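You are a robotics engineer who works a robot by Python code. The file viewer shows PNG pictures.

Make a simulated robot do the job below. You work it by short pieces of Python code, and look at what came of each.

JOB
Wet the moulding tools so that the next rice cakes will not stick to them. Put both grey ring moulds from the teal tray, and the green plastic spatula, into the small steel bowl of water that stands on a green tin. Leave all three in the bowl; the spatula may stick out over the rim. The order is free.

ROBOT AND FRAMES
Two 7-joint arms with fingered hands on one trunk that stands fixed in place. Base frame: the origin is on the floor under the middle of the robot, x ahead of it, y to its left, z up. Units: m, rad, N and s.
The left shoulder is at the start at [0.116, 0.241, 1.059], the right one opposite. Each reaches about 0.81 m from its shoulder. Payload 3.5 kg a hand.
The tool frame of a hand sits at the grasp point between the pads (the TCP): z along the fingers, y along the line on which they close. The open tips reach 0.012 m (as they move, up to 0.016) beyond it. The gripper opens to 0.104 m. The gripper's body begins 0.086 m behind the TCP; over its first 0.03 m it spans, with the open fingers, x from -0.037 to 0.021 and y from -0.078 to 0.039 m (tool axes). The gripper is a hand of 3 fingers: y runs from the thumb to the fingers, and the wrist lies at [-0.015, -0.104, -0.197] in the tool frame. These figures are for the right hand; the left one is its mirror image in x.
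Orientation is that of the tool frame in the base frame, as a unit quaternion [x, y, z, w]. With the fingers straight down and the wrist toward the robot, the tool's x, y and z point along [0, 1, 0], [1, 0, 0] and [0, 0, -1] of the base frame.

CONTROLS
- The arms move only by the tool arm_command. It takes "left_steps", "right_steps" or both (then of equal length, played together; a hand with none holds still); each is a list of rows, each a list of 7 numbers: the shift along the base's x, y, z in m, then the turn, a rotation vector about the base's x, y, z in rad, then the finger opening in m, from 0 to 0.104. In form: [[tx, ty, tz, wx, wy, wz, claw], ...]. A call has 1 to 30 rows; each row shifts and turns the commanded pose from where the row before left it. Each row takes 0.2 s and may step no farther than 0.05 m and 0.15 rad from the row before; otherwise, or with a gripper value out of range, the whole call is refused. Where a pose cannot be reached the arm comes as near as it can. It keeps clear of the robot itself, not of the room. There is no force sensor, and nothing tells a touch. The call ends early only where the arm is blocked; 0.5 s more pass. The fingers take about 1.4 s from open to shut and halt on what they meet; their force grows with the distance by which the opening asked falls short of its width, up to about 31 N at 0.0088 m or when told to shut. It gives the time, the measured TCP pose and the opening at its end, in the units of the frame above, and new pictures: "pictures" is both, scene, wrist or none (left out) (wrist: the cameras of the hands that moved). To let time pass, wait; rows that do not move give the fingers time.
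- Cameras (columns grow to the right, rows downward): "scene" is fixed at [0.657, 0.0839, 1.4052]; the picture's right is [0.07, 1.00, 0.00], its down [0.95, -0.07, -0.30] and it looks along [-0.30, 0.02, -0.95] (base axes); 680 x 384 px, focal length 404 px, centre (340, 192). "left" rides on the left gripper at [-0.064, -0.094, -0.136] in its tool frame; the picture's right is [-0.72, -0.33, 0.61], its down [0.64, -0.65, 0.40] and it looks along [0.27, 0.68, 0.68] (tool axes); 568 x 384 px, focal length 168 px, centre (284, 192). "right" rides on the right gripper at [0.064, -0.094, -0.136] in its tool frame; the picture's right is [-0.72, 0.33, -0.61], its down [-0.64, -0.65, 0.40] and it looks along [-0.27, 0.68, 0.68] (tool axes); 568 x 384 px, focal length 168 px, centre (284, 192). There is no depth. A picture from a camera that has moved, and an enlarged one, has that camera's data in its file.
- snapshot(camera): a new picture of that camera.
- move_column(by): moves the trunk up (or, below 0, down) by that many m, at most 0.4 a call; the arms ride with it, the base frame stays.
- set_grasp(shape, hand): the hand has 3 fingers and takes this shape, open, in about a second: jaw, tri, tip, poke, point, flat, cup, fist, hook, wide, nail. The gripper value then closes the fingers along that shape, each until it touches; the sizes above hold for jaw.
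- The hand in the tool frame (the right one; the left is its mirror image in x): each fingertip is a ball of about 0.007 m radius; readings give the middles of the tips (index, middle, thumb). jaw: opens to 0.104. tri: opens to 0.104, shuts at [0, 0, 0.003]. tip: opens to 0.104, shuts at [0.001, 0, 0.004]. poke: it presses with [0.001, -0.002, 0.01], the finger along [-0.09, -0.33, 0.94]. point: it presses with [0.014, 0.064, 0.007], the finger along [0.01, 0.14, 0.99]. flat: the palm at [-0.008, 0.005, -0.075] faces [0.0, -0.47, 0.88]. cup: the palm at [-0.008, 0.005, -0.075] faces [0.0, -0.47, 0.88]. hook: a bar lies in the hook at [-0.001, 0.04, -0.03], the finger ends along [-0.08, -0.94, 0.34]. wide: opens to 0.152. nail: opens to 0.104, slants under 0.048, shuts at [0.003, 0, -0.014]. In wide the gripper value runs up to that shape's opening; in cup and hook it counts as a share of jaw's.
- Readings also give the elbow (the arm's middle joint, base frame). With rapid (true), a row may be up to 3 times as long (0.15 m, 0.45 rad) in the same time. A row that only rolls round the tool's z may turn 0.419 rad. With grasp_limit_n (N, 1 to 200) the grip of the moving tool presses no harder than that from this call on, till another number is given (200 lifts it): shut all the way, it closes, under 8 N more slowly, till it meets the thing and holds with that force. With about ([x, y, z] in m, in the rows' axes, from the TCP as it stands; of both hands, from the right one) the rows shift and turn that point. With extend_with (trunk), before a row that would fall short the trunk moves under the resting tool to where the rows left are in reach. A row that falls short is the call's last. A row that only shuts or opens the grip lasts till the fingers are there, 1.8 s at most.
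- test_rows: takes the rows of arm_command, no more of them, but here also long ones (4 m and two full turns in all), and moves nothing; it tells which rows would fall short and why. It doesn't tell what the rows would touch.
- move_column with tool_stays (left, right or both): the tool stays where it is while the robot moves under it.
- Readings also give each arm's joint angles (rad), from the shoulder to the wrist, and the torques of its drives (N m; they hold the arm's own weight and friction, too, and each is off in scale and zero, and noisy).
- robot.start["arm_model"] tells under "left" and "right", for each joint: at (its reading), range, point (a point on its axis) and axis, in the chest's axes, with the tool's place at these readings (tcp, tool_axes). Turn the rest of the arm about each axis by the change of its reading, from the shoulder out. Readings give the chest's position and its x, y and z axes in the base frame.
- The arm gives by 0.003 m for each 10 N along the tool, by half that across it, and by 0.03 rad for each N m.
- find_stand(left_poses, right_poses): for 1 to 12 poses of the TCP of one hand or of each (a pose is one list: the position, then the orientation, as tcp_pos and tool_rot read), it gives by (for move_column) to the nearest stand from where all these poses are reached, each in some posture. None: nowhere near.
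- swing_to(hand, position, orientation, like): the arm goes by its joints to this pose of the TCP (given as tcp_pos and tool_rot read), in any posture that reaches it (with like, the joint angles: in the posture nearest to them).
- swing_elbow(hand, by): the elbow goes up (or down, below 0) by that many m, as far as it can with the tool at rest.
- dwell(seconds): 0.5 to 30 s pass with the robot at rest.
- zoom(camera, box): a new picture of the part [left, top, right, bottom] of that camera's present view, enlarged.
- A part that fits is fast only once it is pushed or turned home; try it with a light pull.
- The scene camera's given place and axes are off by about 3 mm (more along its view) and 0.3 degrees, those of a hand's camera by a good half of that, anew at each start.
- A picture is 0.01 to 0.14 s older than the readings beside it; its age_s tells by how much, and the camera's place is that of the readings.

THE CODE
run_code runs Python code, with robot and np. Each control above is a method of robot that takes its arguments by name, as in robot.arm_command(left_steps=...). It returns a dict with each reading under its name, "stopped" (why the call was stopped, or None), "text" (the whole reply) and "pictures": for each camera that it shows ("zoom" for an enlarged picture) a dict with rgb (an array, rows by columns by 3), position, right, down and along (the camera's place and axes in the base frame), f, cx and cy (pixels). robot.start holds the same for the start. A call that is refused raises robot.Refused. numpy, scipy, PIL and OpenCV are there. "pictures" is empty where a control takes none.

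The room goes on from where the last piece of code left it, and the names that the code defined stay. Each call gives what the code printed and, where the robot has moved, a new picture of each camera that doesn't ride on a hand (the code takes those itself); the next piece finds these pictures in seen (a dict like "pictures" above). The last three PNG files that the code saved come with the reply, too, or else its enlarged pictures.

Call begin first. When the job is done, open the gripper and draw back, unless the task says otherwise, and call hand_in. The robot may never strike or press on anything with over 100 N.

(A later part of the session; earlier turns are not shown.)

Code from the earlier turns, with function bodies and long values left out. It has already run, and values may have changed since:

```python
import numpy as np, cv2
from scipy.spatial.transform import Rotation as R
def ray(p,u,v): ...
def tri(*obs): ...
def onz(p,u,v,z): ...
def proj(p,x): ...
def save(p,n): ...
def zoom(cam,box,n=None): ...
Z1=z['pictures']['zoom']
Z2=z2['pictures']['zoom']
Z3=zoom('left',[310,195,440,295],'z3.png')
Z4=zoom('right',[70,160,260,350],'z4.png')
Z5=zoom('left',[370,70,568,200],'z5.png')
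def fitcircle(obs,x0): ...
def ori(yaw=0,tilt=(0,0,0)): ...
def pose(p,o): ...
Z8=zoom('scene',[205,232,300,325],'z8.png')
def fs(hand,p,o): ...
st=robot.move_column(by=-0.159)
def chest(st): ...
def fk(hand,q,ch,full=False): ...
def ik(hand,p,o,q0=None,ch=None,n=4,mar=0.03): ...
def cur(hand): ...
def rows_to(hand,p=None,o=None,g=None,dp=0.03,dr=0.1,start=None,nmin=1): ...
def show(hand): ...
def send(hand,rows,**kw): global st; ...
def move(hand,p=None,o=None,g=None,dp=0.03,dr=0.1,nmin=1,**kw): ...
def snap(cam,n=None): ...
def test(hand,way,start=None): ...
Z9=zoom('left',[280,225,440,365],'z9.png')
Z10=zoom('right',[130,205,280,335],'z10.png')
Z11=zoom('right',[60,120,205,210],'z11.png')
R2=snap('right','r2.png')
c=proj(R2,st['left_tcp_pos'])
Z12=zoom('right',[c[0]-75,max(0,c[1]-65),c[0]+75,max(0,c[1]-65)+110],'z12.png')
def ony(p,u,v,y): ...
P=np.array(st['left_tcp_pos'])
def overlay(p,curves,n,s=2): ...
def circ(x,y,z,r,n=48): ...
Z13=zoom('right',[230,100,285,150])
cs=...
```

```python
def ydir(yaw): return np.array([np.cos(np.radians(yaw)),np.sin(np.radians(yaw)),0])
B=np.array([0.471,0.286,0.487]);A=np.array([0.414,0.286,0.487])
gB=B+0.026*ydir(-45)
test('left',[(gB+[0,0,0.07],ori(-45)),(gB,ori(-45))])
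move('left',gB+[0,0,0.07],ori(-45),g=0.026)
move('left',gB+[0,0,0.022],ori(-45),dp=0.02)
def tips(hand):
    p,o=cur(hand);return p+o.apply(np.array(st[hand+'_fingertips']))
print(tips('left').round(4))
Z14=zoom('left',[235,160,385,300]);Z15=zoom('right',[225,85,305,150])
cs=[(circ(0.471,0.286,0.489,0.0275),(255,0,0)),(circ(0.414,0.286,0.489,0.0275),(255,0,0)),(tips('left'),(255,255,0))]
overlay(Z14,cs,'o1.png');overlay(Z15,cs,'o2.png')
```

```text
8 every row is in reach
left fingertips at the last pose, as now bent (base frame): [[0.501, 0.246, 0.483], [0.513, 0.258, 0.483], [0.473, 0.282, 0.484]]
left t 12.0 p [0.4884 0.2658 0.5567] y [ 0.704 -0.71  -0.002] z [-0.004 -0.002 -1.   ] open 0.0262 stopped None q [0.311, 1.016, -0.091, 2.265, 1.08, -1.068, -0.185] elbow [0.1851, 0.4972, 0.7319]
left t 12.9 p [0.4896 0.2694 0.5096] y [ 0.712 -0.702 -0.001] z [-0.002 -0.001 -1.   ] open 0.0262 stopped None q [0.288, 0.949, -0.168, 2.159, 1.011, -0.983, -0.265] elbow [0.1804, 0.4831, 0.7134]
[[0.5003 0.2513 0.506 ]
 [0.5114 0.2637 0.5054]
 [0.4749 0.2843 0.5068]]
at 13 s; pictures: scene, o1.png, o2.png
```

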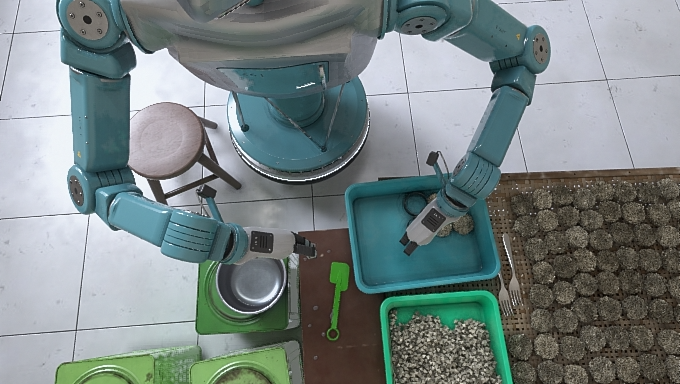

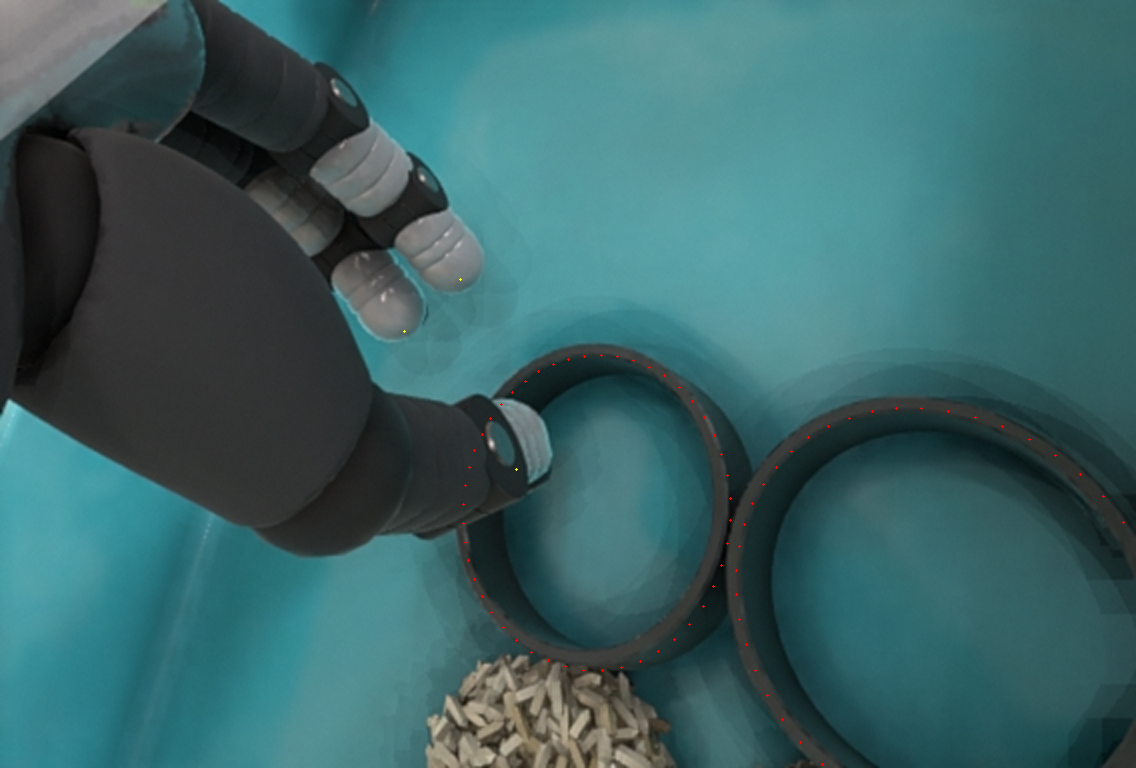

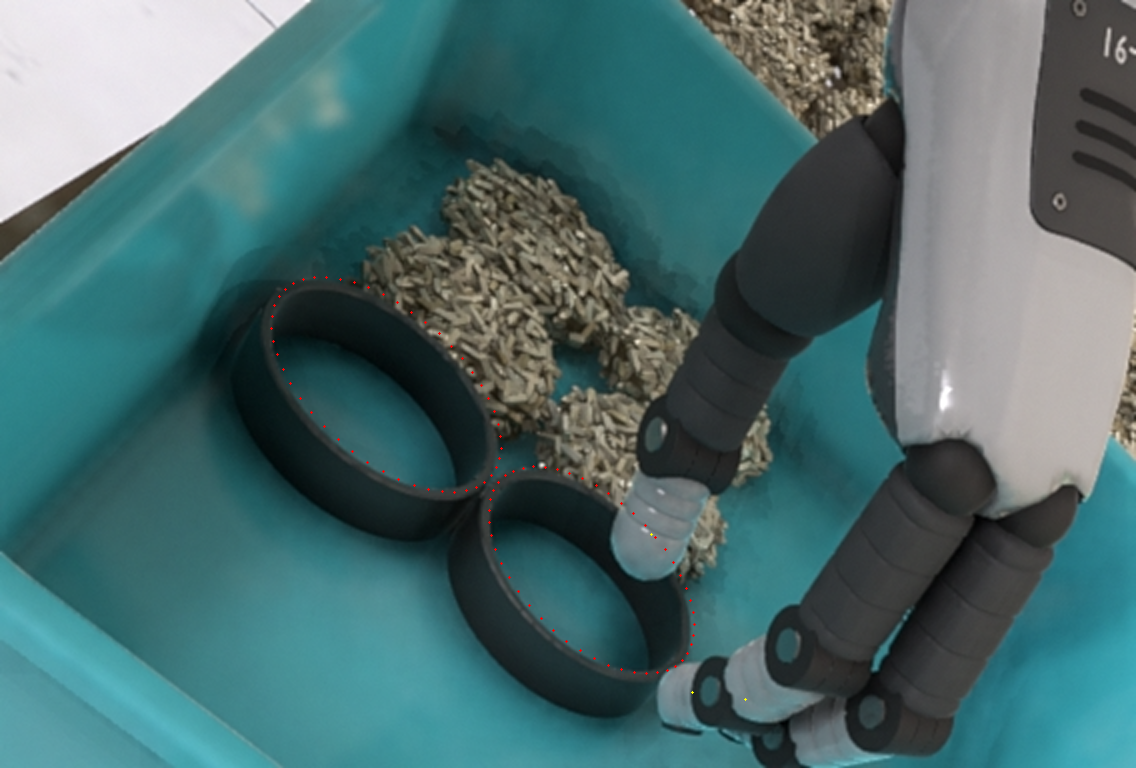

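```python
gB=np.array([0.471,0.285,0.487])+0.0265*ydir(-45)
move('left',gB,ori(-45),dp=0.008)
Z15=zoom('right',[225,95,305,160],'o1.png')
move('left',None,None,g=0.0,grasp_limit_n=8)
robot.dwell(seconds=0.5)
move('left',None,None,g=0.0)
print(st['left_fingertips'])
Z14=zoom('left',[235,160,385,300],'o2.png')
move('left',cur('left')[0]+[0,0,0.03],None,dp=0.008)
Z15=zoom('right',[225,85,305,150],'o3.png')
```

```text
left t 14.0 p [0.4903 0.2668 0.4883] y [ 0.703 -0.711  0.004] z [ 0.003 -0.003 -1.   ] open 0.0262 stopped None q [0.284, 0.916, -0.208, 2.107, 0.986, -0.935, -0.312] elbow [0.1769, 0.4757, 0.7078]
left t 15.5 p [0.4899 0.267  0.4883] y [ 0.703 -0.711  0.004] z [ 0.003 -0.003 -1.   ] open 0.0 stopped None q [0.283, 0.918, -0.206, 2.108, 0.986, -0.934, -0.312] elbow [0.176, 0.4754, 0.7069]
left t 16.2 p [0.4898 0.2669 0.4882] y [ 0.703 -0.711  0.004] z [ 0.003 -0.003 -1.   ] open 0.0 stopped None q [0.281, 0.918, -0.206, 2.108, 0.986, -0.934, -0.312] elbow [0.176, 0.4754, 0.7069]
[[-0.0054, 0.0071, 0.0042], [0.0122, 0.0072, 0.0033], [0.0002, -0.0047, 0.0026]]
left t 17.4 p [0.4883 0.2653 0.5185] y [ 0.703 -0.711  0.004] z [ 0.003 -0.003 -1.   ] open 0.0 stopped None q [0.281, 0.949, -0.145, 2.187, 1.016, -1.0, -0.26] elbow [0.177, 0.4842, 0.7178]
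at 17 s; pictures: scene, o1.png, o2.png, o3.png
```

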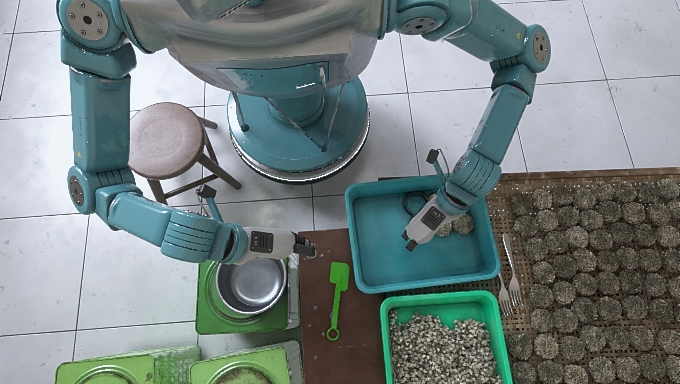

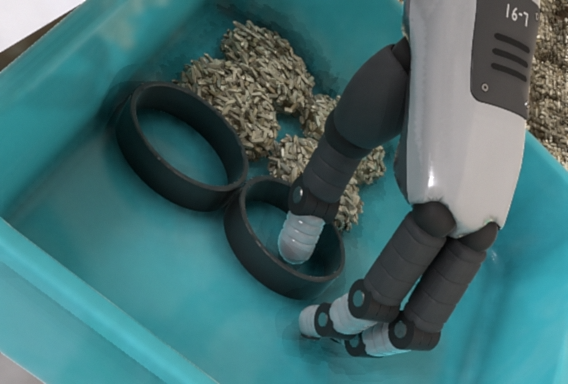

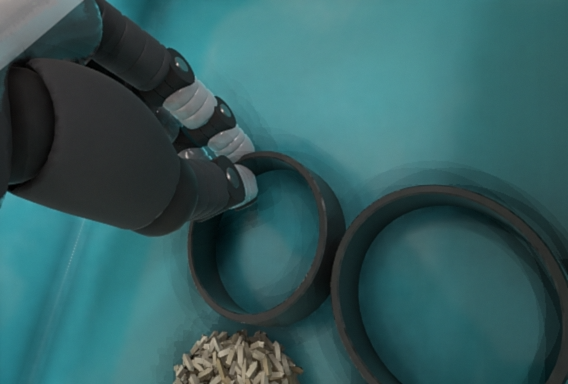

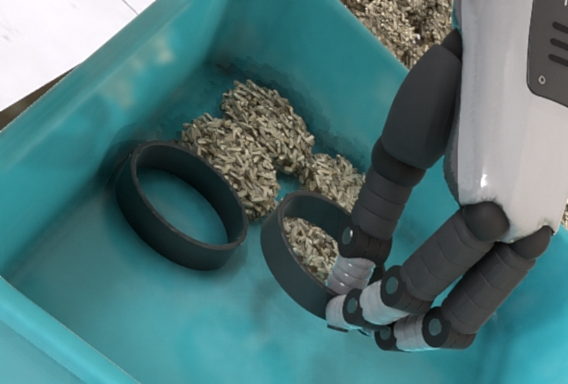

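```python
move('left',[0.50,0.255,0.59],ori(-45),dp=0.02)
test('right',[([0.56,-0.36,0.58],ori(80))])
move('right',[0.56,-0.36,0.58],ori(80))
Z16=zoom('left',[235,160,385,300],'o2.png')
R3=snap('right','r3.png')
p,o=cur('left')
def ringpts(c_t,rv=(0,0,0)):
    p,o=cur('left');out=[]
    for dz,col in ((-0.008,(255,0,0)),(0.008,(255,255,0))):
        out.append((p+o.apply(np.array(c_t)+R.from_rotvec(rv).apply(circ(0,0,dz,0.0275))),col))
    return out
overlay(Z16,ringpts([0,-0.026,0.007]),'o1.png')
```

```text
left t 18.7 p [0.5013 0.2565 0.5883] y [ 0.711 -0.704 -0.003] z [-0.003  0.001 -1.   ] open 0.0 stopped None q [0.452, 1.011, -0.119, 2.302, 1.103, -1.182, -0.098] elbow [0.2102, 0.495, 0.7333]
7 every row is in reach
right fingertips at the last pose, as now bent (base frame): [[0.564, -0.302, 0.577], [0.58, -0.304, 0.576], [0.549, -0.419, 0.578]]
right t 21.4 p [ 0.5613 -0.3612  0.5774] y [0.173 0.985 0.004] z [ 0.     0.004 -1.   ] open 0.1037 stopped None q [0.908, 1.021, -0.342, 1.578, 1.677, -1.457, -1.211] elbow [0.2785, -0.494, 0.7567]
at 21 s; pictures: scene, o2.png, r3.png, o1.png
```

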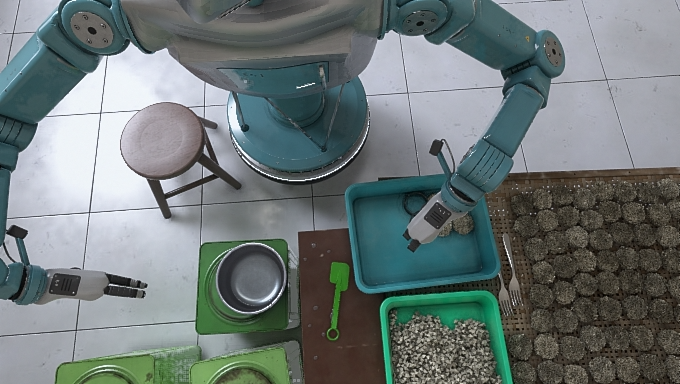

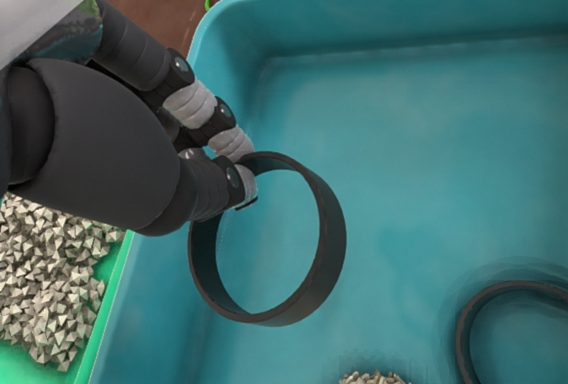

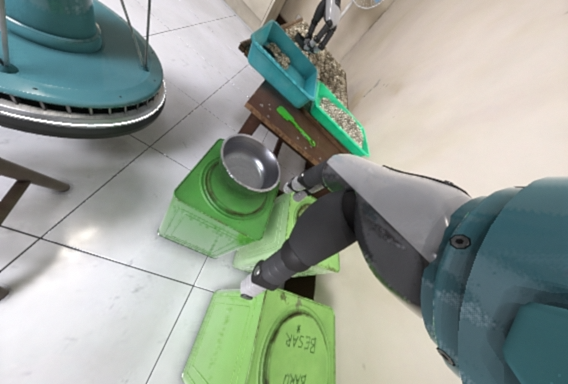

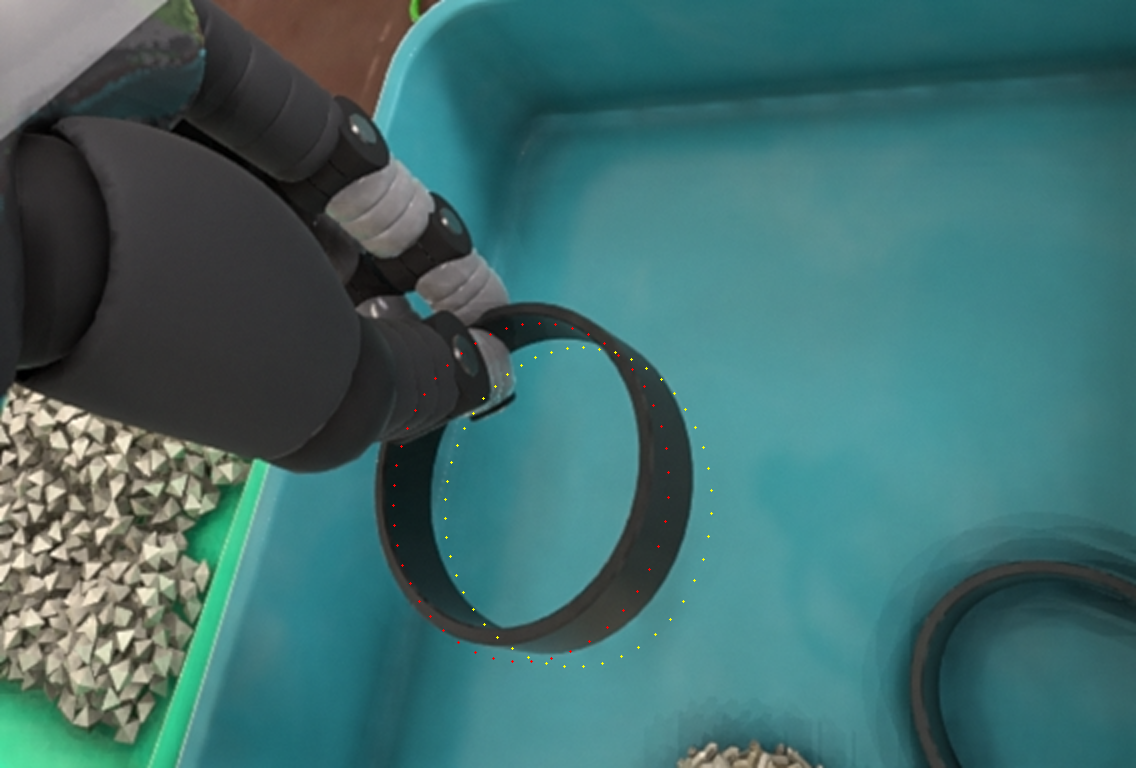

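```python
print('board edge',onz(Z2,379,35,0.45).round(3),onz(Z2,393,383,0.45).round(3))
C=np.array([0.546,-0.123,0])
def place_tcp(dirdeg,rad,yaw,z): return C+rad*ydir(dirdeg)+0.024*ydir(yaw)+[0,0,z]
t1=place_tcp(60,0.028,-60,0.35);print(t1)
test('left',[([t1[0],t1[1],0.58],ori(-60)),(t1,ori(-60))])
move('left',[t1[0],t1[1],0.58],ori(-60),dp=0.025)
def armpts(hand,q=None):
    return np.array(fk(hand,q if q is not None else st[hand+'_joint angles'],chest(st),True)[2]).round(3)
print(armpts('left'))
e,q=ik('left',t1,ori(-60),q0=np.array(st['left_joint angles']),n=1);print(e,q);print(armpts('left',q))
R4=snap('right','r4.png')
Z17=zoom('right',[200,115,300,205],'z17.png')
```

```text
board edge [ 0.451 -0.002  0.45 ] [ 0.716 -0.003  0.45 ]
[ 0.572     -0.1195359  0.35     ]
13 every row is in reach
left fingertips at the last pose, as now bent (base frame): [[0.571, -0.13, 0.347], [0.586, -0.122, 0.348], [0.57, -0.117, 0.348]]
left t 25.1 p [ 0.573  -0.1207  0.5813] y [ 0.5   -0.866 -0.006] z [-0.002  0.006 -1.   ] open 0.0 stopped None q [1.251, -0.026, -0.988, 1.573, 0.602, -1.34, 0.087] elbow [0.4039, 0.2104, 0.6912]
[[ 0.188  0.174  0.896]
 [ 0.188  0.241  0.896]
 [ 0.25   0.238  0.831]
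 [ 0.406  0.209  0.689]
 [ 0.46   0.134  0.703]
 [ 0.533 -0.024  0.778]
 [ 0.549 -0.053  0.734]]
0.0 [ 1.08 -0.15 -1.11  0.8   0.64 -0.62 -0.25]
[[ 0.188  0.174  0.896]
 [ 0.188  0.241  0.896]
 [ 0.238  0.227  0.822]
 [ 0.362  0.17   0.658]
 [ 0.42   0.119  0.606]
 [ 0.532 -0.021  0.546]
 [ 0.549 -0.049  0.502]]
at 25 s; pictures: scene, r4.png, z17.png
```

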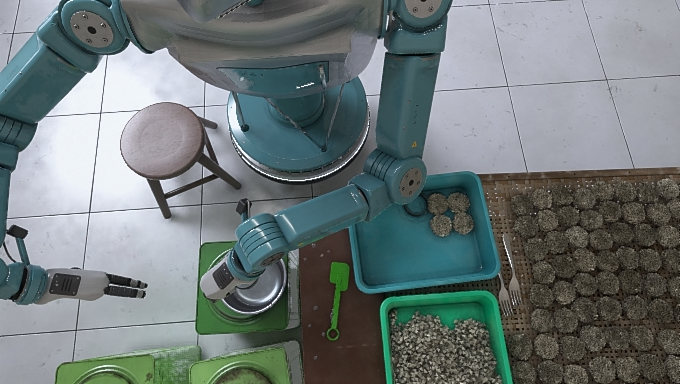

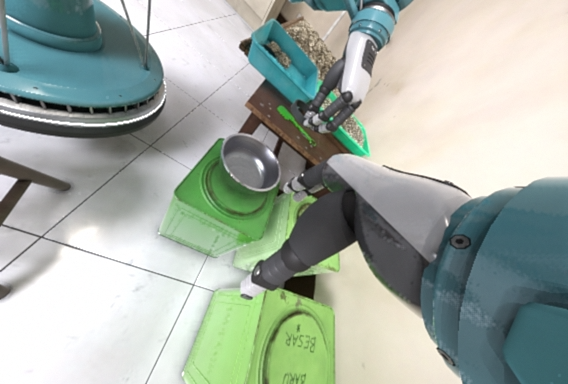

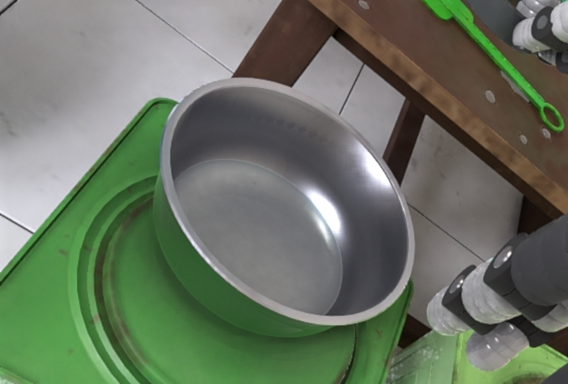

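```python
move('left',[t1[0],t1[1],0.46],ori(-60),dp=0.02)
st=robot.swing_elbow(hand='left',by=0.05);show('left')
print(armpts('left'))
e,q=ik('left',t1,ori(-60),q0=np.array(st['left_joint angles']),n=1);print(e,q);print(armpts('left',q))
cs=[(circ(0.546,-0.123,0.402,0.0865),(255,0,0)),(circ(0.546,-0.123,0.345,0.065),(255,255,0))]
overlay(Z17,cs,'o1.png')
Z18=zoom('left',[230,150,430,330]);overlay(Z18,cs,'o2.png')
R4=snap('right','r4.png')
```

```text
left t 26.9 p [ 0.5724 -0.1193  0.458 ] y [ 0.5   -0.866  0.007] z [ 0.007 -0.004 -1.   ] open 0.0 stopped None q [1.103, -0.021, -1.052, 1.316, 0.536, -1.0, -0.042] elbow [0.3702, 0.2098, 0.6591]
left t 28.1 p [ 0.5722 -0.1196  0.4581] y [ 0.5   -0.866  0.007] z [ 0.005 -0.005 -1.   ] open 0.0 stopped None q [1.367, 0.068, -1.447, 1.316, 0.714, -0.824, 0.269] elbow [0.4209, 0.2358, 0.7039]
[[ 0.188  0.174  0.897]
 [ 0.188  0.241  0.897]
 [ 0.257  0.247  0.839]
 [ 0.423  0.233  0.705]
 [ 0.471  0.158  0.677]
 [ 0.532 -0.02   0.656]
 [ 0.549 -0.049  0.612]]
0.0 [ 1.24 -0.11 -1.51  0.8   0.84 -0.49  0.01]
[[ 0.188  0.174  0.897]
 [ 0.188  0.241  0.897]
 [ 0.249  0.231  0.83 ]
 [ 0.391  0.179  0.68 ]
 [ 0.445  0.127  0.625]
 [ 0.531 -0.023  0.545]
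 [ 0.547 -0.052  0.502]]
at 28 s; pictures: scene, o1.png, o2.png, r4.png
```

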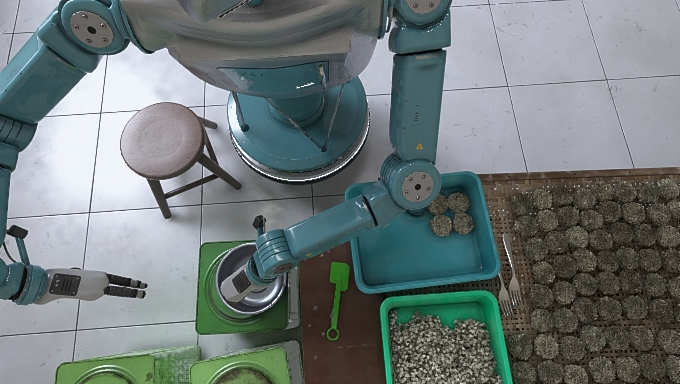

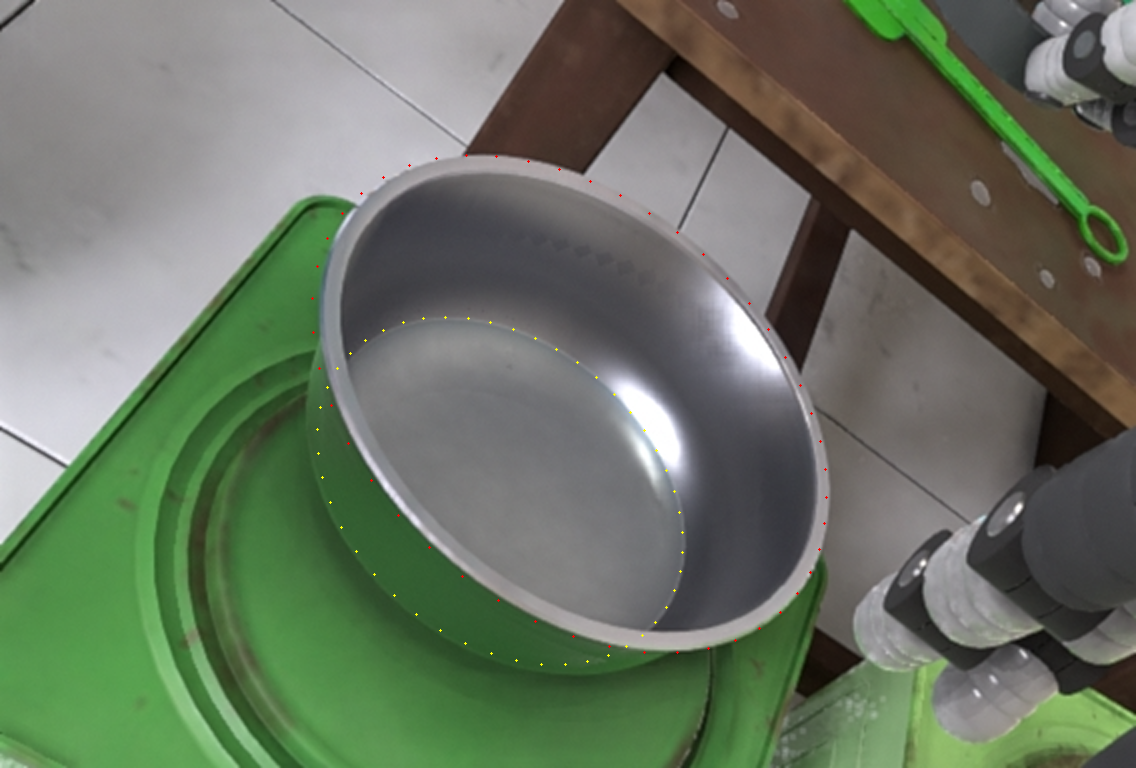

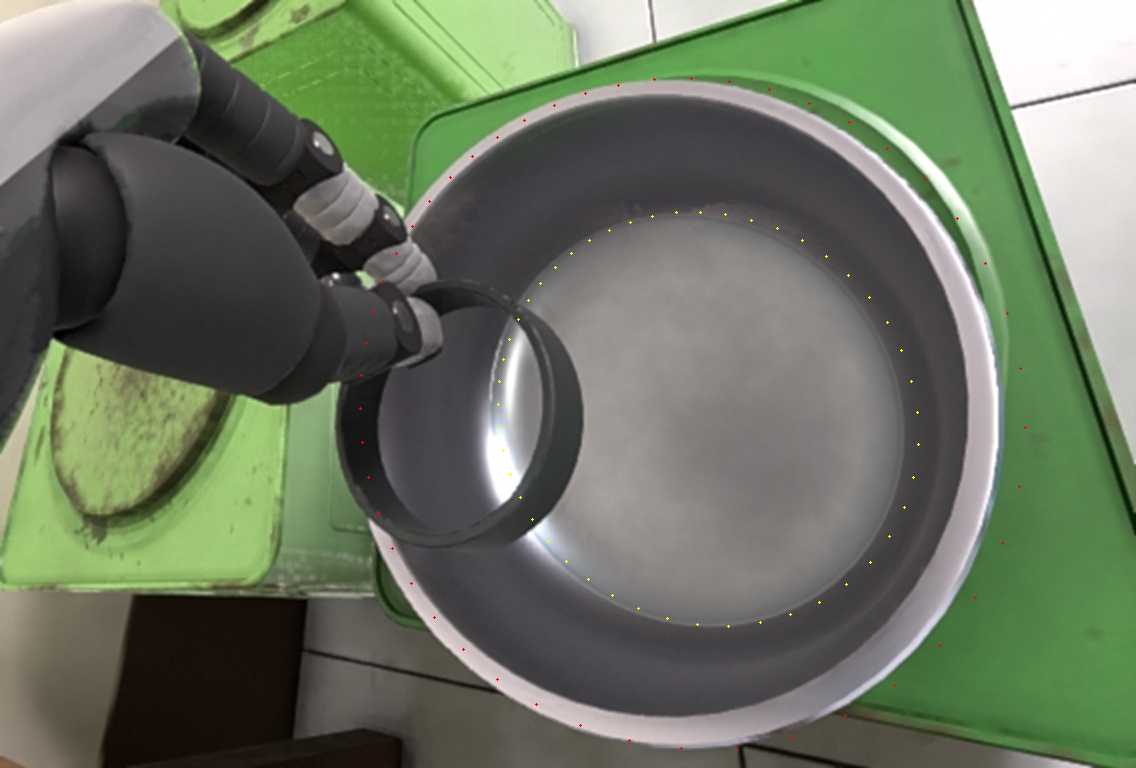

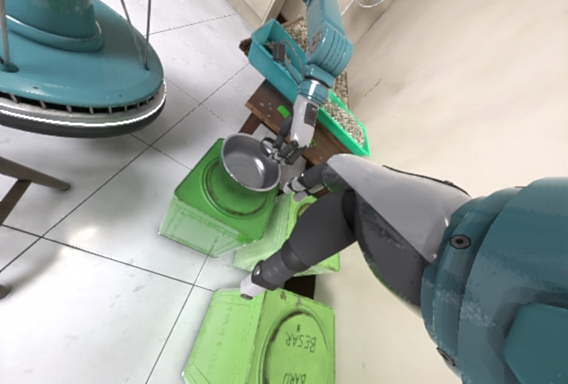

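```python
move('left',[t1[0],t1[1],0.40],ori(-60),dp=0.015)
print(armpts('left')[3:6])
move('left',[t1[0],t1[1],0.358],ori(-60),dp=0.01)
print(armpts('left')[3:6])
Za=zoom('left',[230,150,430,330],'o1.png')
Zb=zoom('right',[205,105,315,205],'o2.png')
Zc=zoom('right',[240,0,360,110],'o3.png')
print(st['left_joint torques'])
```

```text
left t 29.4 p [ 0.5718 -0.1207  0.4032] y [ 0.497 -0.868  0.001] z [-0.003 -0.003 -1.   ] open 0.0 stopped None q [1.312, 0.0, -1.496, 1.089, 0.754, -0.658, 0.176] elbow [0.4089, 0.2097, 0.6911]
[[ 0.41   0.212  0.692]
 [ 0.462  0.147  0.65 ]
 [ 0.535 -0.021  0.599]]
left t 30.8 p [ 0.5714 -0.1182  0.357 ] y [ 0.5   -0.866 -0.002] z [ 0.005  0.005 -1.   ] open 0.0 stopped None q [1.255, -0.082, -1.517, 0.86, 0.803, -0.52, 0.056] elbow [0.3942, 0.1861, 0.6839]
[[ 0.395  0.187  0.682]
 [ 0.449  0.132  0.629]
 [ 0.532 -0.021  0.554]]
[10.75, -4.47, 2.8, 3.17, 0.1, 0.73, -0.05]
at 31 s; pictures: scene, o1.png, o2.png, o3.png
```

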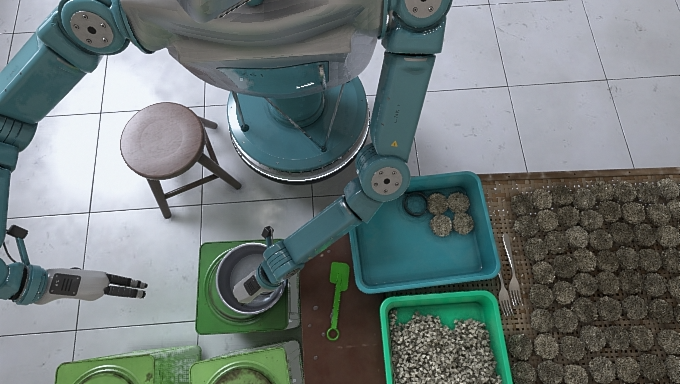

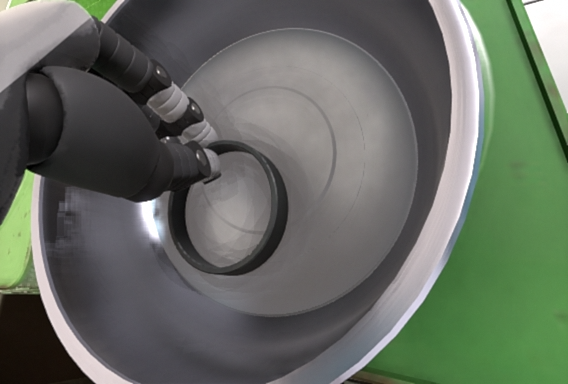

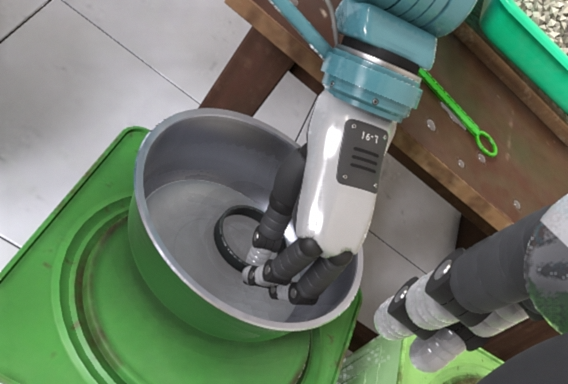

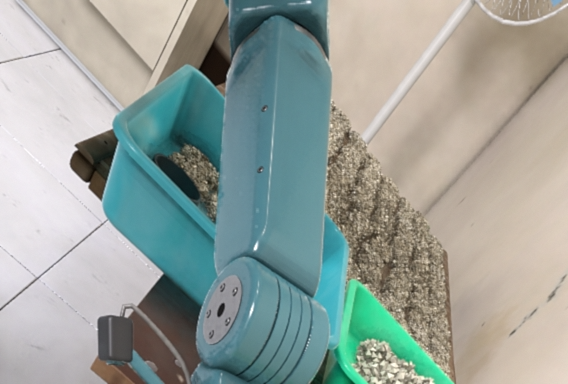

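```python
def ringedge():
    p=zoom('left',[275,205,345,290]);g=p['rgb'].astype(float).mean(2)
    m=(g<75);m[:, :250]=False
    ys,xs=np.nonzero(m);return p,(round(xs.mean(),1),round(ys.mean(),1),len(xs))
ims=[]
p,e0=ringedge();print(e0);ims.append(p['rgb'])
for k in range(3):
    send('left',[[0,0,-0.003,0,0,0,0.0]])
    p,e=ringedge();print(e,st['left_joint torques']);ims.append(p['rgb'])
    if abs(e[0]-e0[0])+abs(e[1]-e0[1])>5: break
while len(ims)<4: ims.append(ims[-1]*0)
save(np.vstack([np.hstack(ims[:2]),np.hstack(ims[2:4])]),'o1.png')
```

```text
(np.float64(365.0), np.float64(232.5), 13498)
left t 31.3 p [ 0.5721 -0.12    0.3552] y [ 0.5   -0.866 -0.   ] z [ 0.005  0.003 -1.   ] open 0.0 stopped None q [1.253, -0.091, -1.517, 0.843, 0.81, -0.511, 0.047] elbow [0.3926, 0.183, 0.6834]
(np.float64(355.0), np.float64(230.2), 14416) [9.8, -4.38, 2.03, 2.75, 0.03, 0.37, 0.03]
at 31 s; pictures: scene, o1.png
```

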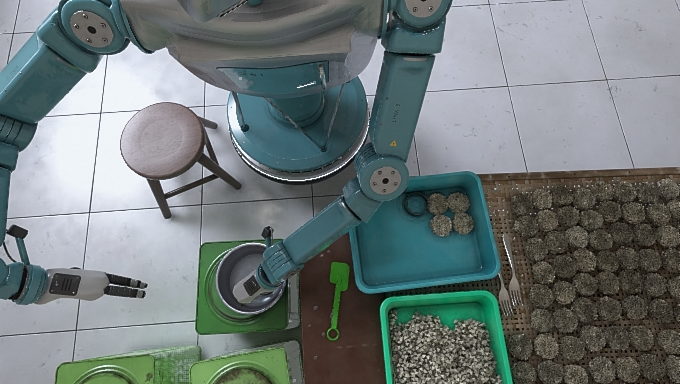

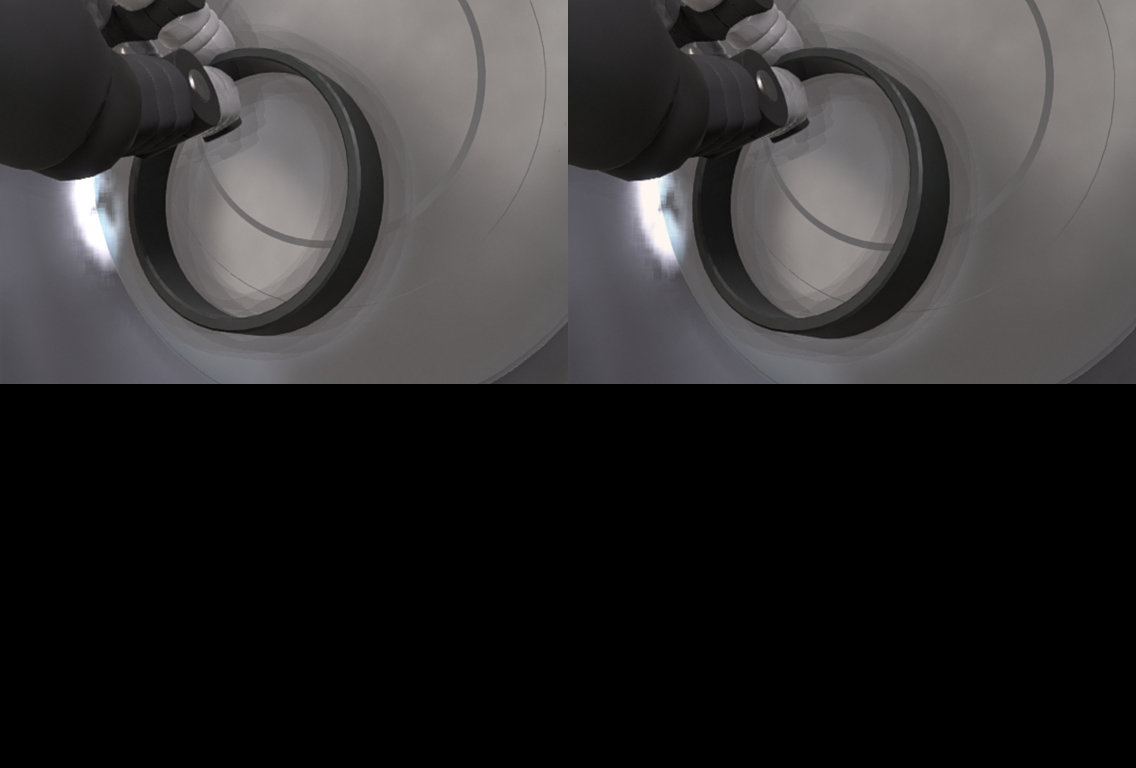

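```python
send('left',[[0,0,0,0,0,0,0.008],[0,0,0,0,0,0,0.018]])
Za=zoom('left',[230,150,430,330],'o1.png')
move('left',cur('left')[0]+[0,0,0.03],None,dp=0.008)
move('left',[t1[0],t1[1],0.46],ori(-60),dp=0.02)
Zb=zoom('left',[260,160,420,320],'o2.png')
Zc=zoom('right',[210,120,295,200],'o3.png')
```

```text
left t 33.1 p [ 0.5707 -0.1191  0.3545] y [ 0.5   -0.866 -0.002] z [ 0.005  0.005 -1.   ] open 0.0162 stopped None q [1.253, -0.093, -1.517, 0.838, 0.81, -0.51, 0.045] elbow [0.3939, 0.1859, 0.6834]
left t 34.4 p [ 0.5721 -0.1189  0.3845] y [ 0.5   -0.866 -0.002] z [ 0.005  0.005 -1.   ] open 0.0162 stopped None q [1.278, -0.026, -1.489, 1.016, 0.735, -0.62, 0.141] elbow [0.4055, 0.2025, 0.6848]
left t 35.6 p [ 0.5727 -0.1206  0.4597] y [ 0.5   -0.866 -0.006] z [-0.003  0.005 -1.   ] open 0.0166 stopped None q [1.377, 0.059, -1.454, 1.304, 0.733, -0.829, 0.267] elbow [0.4225, 0.23, 0.7063]
at 36 s; pictures: scene, o1.png, o2.png, o3.png
```

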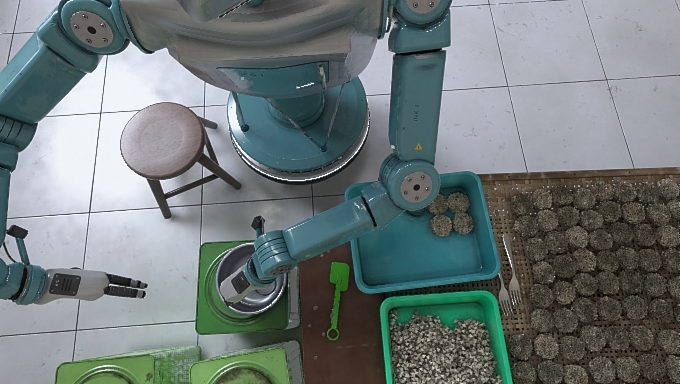

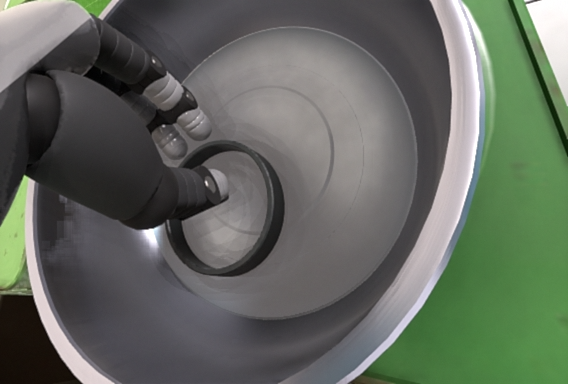

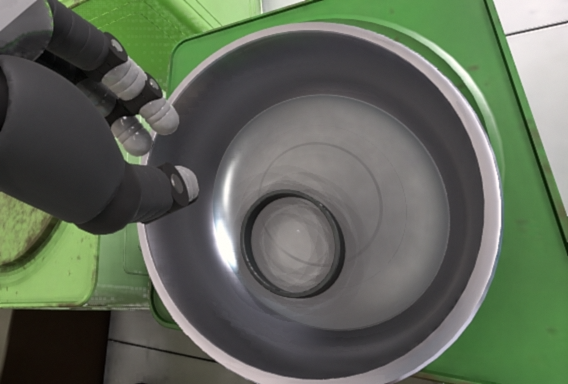

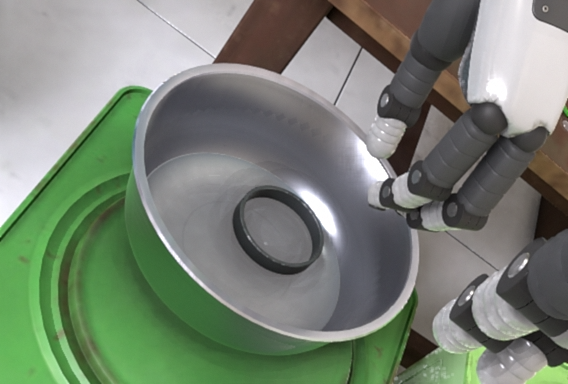

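```python
print(tri((Zb,290,243),(Zc,281,225)))
print(fitcircle([(Zb,[(240,238),(290,189),(341,245),(297,297)]),(Zc,[(240,207),(270,185),(324,240),(292,266)])],[0.56,-0.1,0.355,0.0275]))
print(fitcircle([(Zb,[(211,195),(315,95),(450,220),(335,330)]),(Zc,[(200,152),(340,280),(148,177)])],[0.546,-0.12,0.345,0.065]))
move('left',[t1[0],t1[1],0.59],ori(-60),dp=0.025,g=0.026)
gA=np.array([0.414,0.285,0.487])+0.0265*ydir(-45)
test('left',[([0.47,0.25,0.59],ori(-45)),(gA+[0,0,0.06],ori(-45)),(gA,ori(-45))])
move('left',[0.47,0.25,0.59],ori(-45),dp=0.03)
print(armpts('left'))
S1=zoom('scene',[380,170,500,270],'o1.png')
Zd=zoom('left',[235,160,435,360]);overlay(Zd,[(circ(0.414,0.286,0.489,0.0275),(255,0,0))],'o2.png')
```

```text
(array([ 0.5595, -0.0975,  0.3536]), [0.0002, 0.0002])
(array([ 0.5602, -0.0989,  0.3562,  0.0285]), array([ 0.0006, -0.0001,  0.0001, -0.    ,  0.0003, -0.0003, -0.0003,
       -0.0003]))
(array([ 0.548 , -0.123 ,  0.3466,  0.0662]), array([ 0.0013, -0.0004,  0.0003, -0.0001,  0.0002, -0.0011, -0.0002]))
left t 37.3 p [ 0.5715 -0.1188  0.5898] y [ 0.502 -0.865  0.003] z [-0.003 -0.005 -1.   ] open 0.0244 stopped None q [1.557, 0.117, -1.339, 1.599, 0.848, -1.119, 0.368] elbow [0.4568, 0.2481, 0.7534]
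12 every row is in reach
left fingertips at the last pose, as now bent (base frame): [[0.442, 0.248, 0.482], [0.454, 0.26, 0.482], [0.418, 0.282, 0.483]]
left t 40.4 p [0.4693 0.2504 0.5907] y [ 0.703 -0.711  0.009] z [ 0.007 -0.006 -1.   ] open 0.0245 stopped None q [1.236, 1.491, -1.196, 2.412, 1.023, -0.682, 0.262] elbow [0.2286, 0.5407, 0.8683]
[[0.188 0.174 0.896]
 [0.188 0.241 0.896]
 [0.193 0.331 0.891]
 [0.23  0.539 0.866]
 [0.3   0.486 0.834]
 [0.406 0.336 0.787]
 [0.429 0.312 0.743]]
at 40 s; pictures: scene, o1.png, o2.png
```

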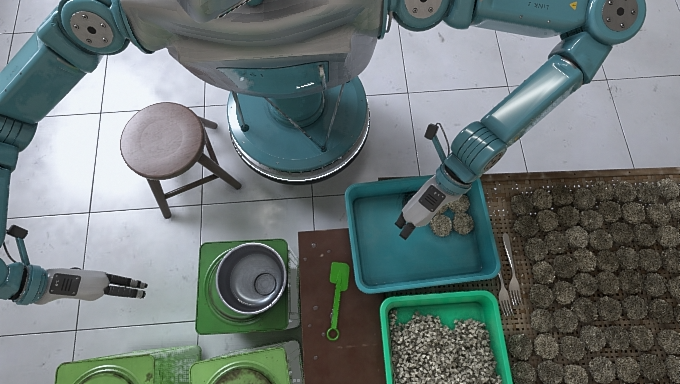

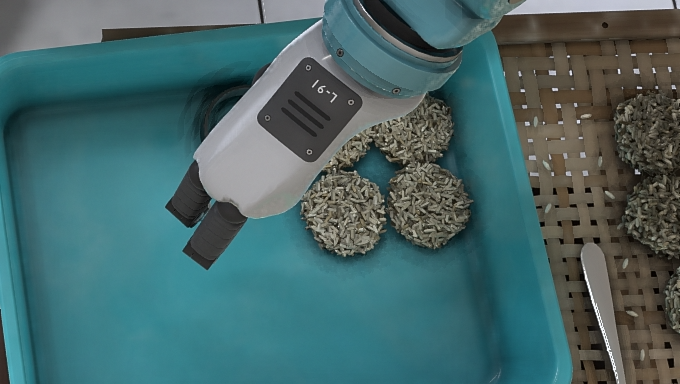

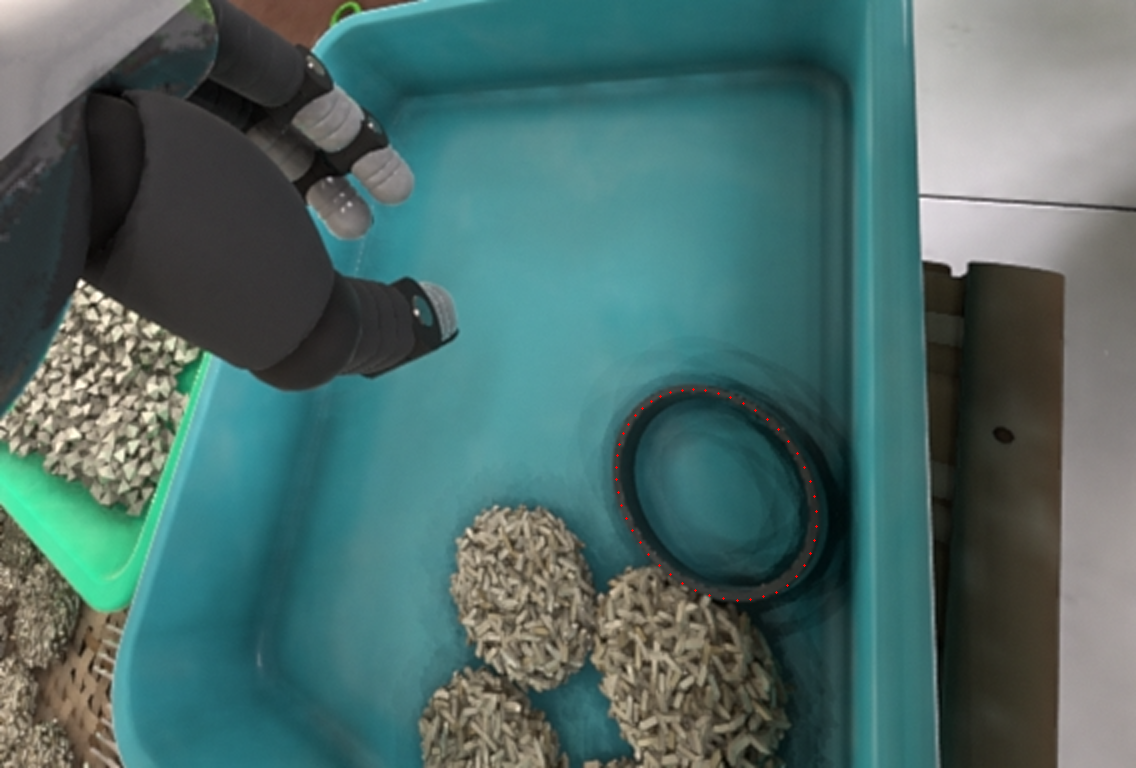

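```python
move('left',gA+[0,0,0.07],ori(-45),g=0.026,dp=0.02)
move('left',gA+[0,0,0.022],ori(-45),dp=0.015)
Zd=zoom('left',[235,160,435,360]);overlay(Zd,[(circ(0.414,0.286,0.489,0.0275),(255,0,0)),(tips('left'),(255,255,0))],'o2.png')
print(tips('left').round(4))
```

```text
left t 41.4 p [0.4311 0.2652 0.5567] y [ 0.709 -0.705 -0.002] z [-0.001  0.002 -1.   ] open 0.0245 stopped None q [1.11, 1.574, -1.285, 2.436, 0.799, -0.534, 0.36] elbow [0.2077, 0.5429, 0.8799]
left t 42.5 p [0.4333 0.2671 0.5088] y [ 0.707 -0.707 -0.004] z [-0.003  0.003 -1.   ] open 0.0245 stopped None q [1.026, 1.478, -1.33, 2.314, 0.628, -0.464, 0.424] elbow [0.2212, 0.5397, 0.8543]
[[0.4429 0.249  0.5046]
 [0.4545 0.2605 0.5046]
 [0.4192 0.2823 0.5062]]
at 43 s; pictures: scene, o2.png
```

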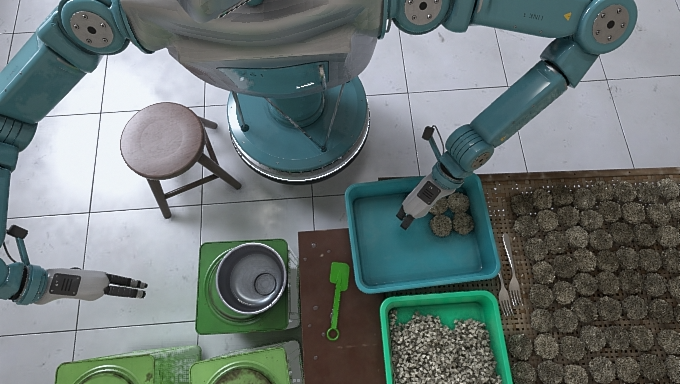

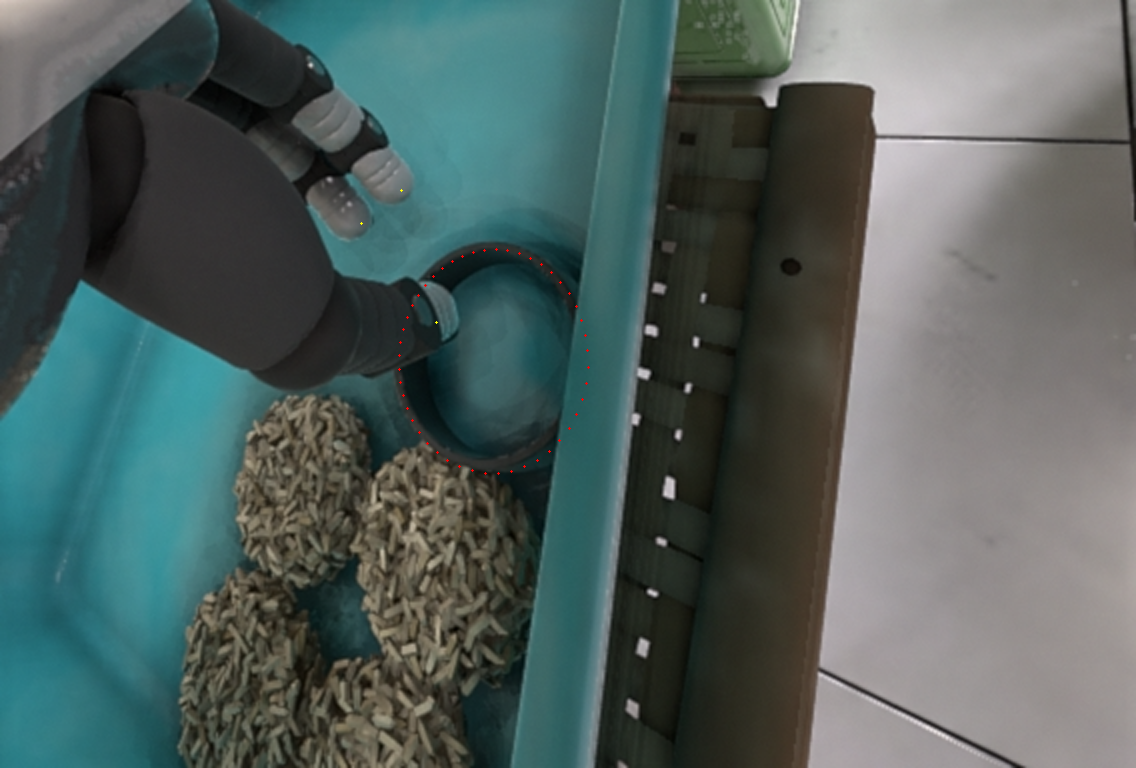

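```python
move('left',gA+[0.0005,-0.0005,0],ori(-45),dp=0.008)
send('left',[[0,0,0,0,0,0,0.0]],grasp_limit_n=8)
send('left',[[0,0,0,0,0,0,0.0]]*2)
print(st['left_fingertips'])
zoom('left',[235,160,385,300],'o1.png')
move('left',cur('left')[0]+[0.004,-0.004,0.03],None,dp=0.008)
move('left',[0.46,0.25,0.59],ori(-45),dp=0.02)
Z16=zoom('left',[235,160,435,360]);overlay(Z16,ringpts([0,-0.026,0.007]),'o2.png')
```

```text
left t 43.5 p [0.4352 0.2672 0.4863] y [ 0.707 -0.707 -0.004] z [-0.003  0.003 -1.   ] open 0.0245 stopped None q [0.984, 1.428, -1.339, 2.253, 0.553, -0.44, 0.457] elbow [0.2279, 0.5333, 0.836]
left t 45.1 p [0.4353 0.2674 0.4864] y [ 0.707 -0.707 -0.004] z [-0.003  0.003 -1.   ] open 0.0 stopped None q [0.984, 1.428, -1.339, 2.253, 0.553, -0.44, 0.457] elbow [0.2279, 0.5333, 0.836]
left t 45.6 p [0.4353 0.2673 0.4864] y [ 0.707 -0.707 -0.004] z [-0.003  0.003 -1.   ] open 0.0 stopped None q [0.984, 1.428, -1.339, 2.253, 0.553, -0.44, 0.457] elbow [0.2279, 0.5333, 0.836]
[[-0.0062, 0.0052, 0.0038], [0.012, 0.005, 0.0034], [-0.0013, -0.0069, 0.0018]]
left t 46.8 p [0.4378 0.2636 0.5155] y [ 0.707 -0.707 -0.004] z [-0.002  0.004 -1.   ] open 0.0 stopped None q [1.035, 1.473, -1.307, 2.332, 0.661, -0.499, 0.412] elbow [0.2228, 0.5391, 0.85]
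left t 48.0 p [0.4602 0.2479 0.5911] y [ 0.707 -0.707  0.003] z [-0.    -0.004 -1.   ] open 0.0 stopped None q [1.192, 1.508, -1.166, 2.442, 0.998, -0.682, 0.291] elbow [0.2226, 0.5394, 0.8712]
at 48 s; pictures: scene, o1.png, o2.png
```

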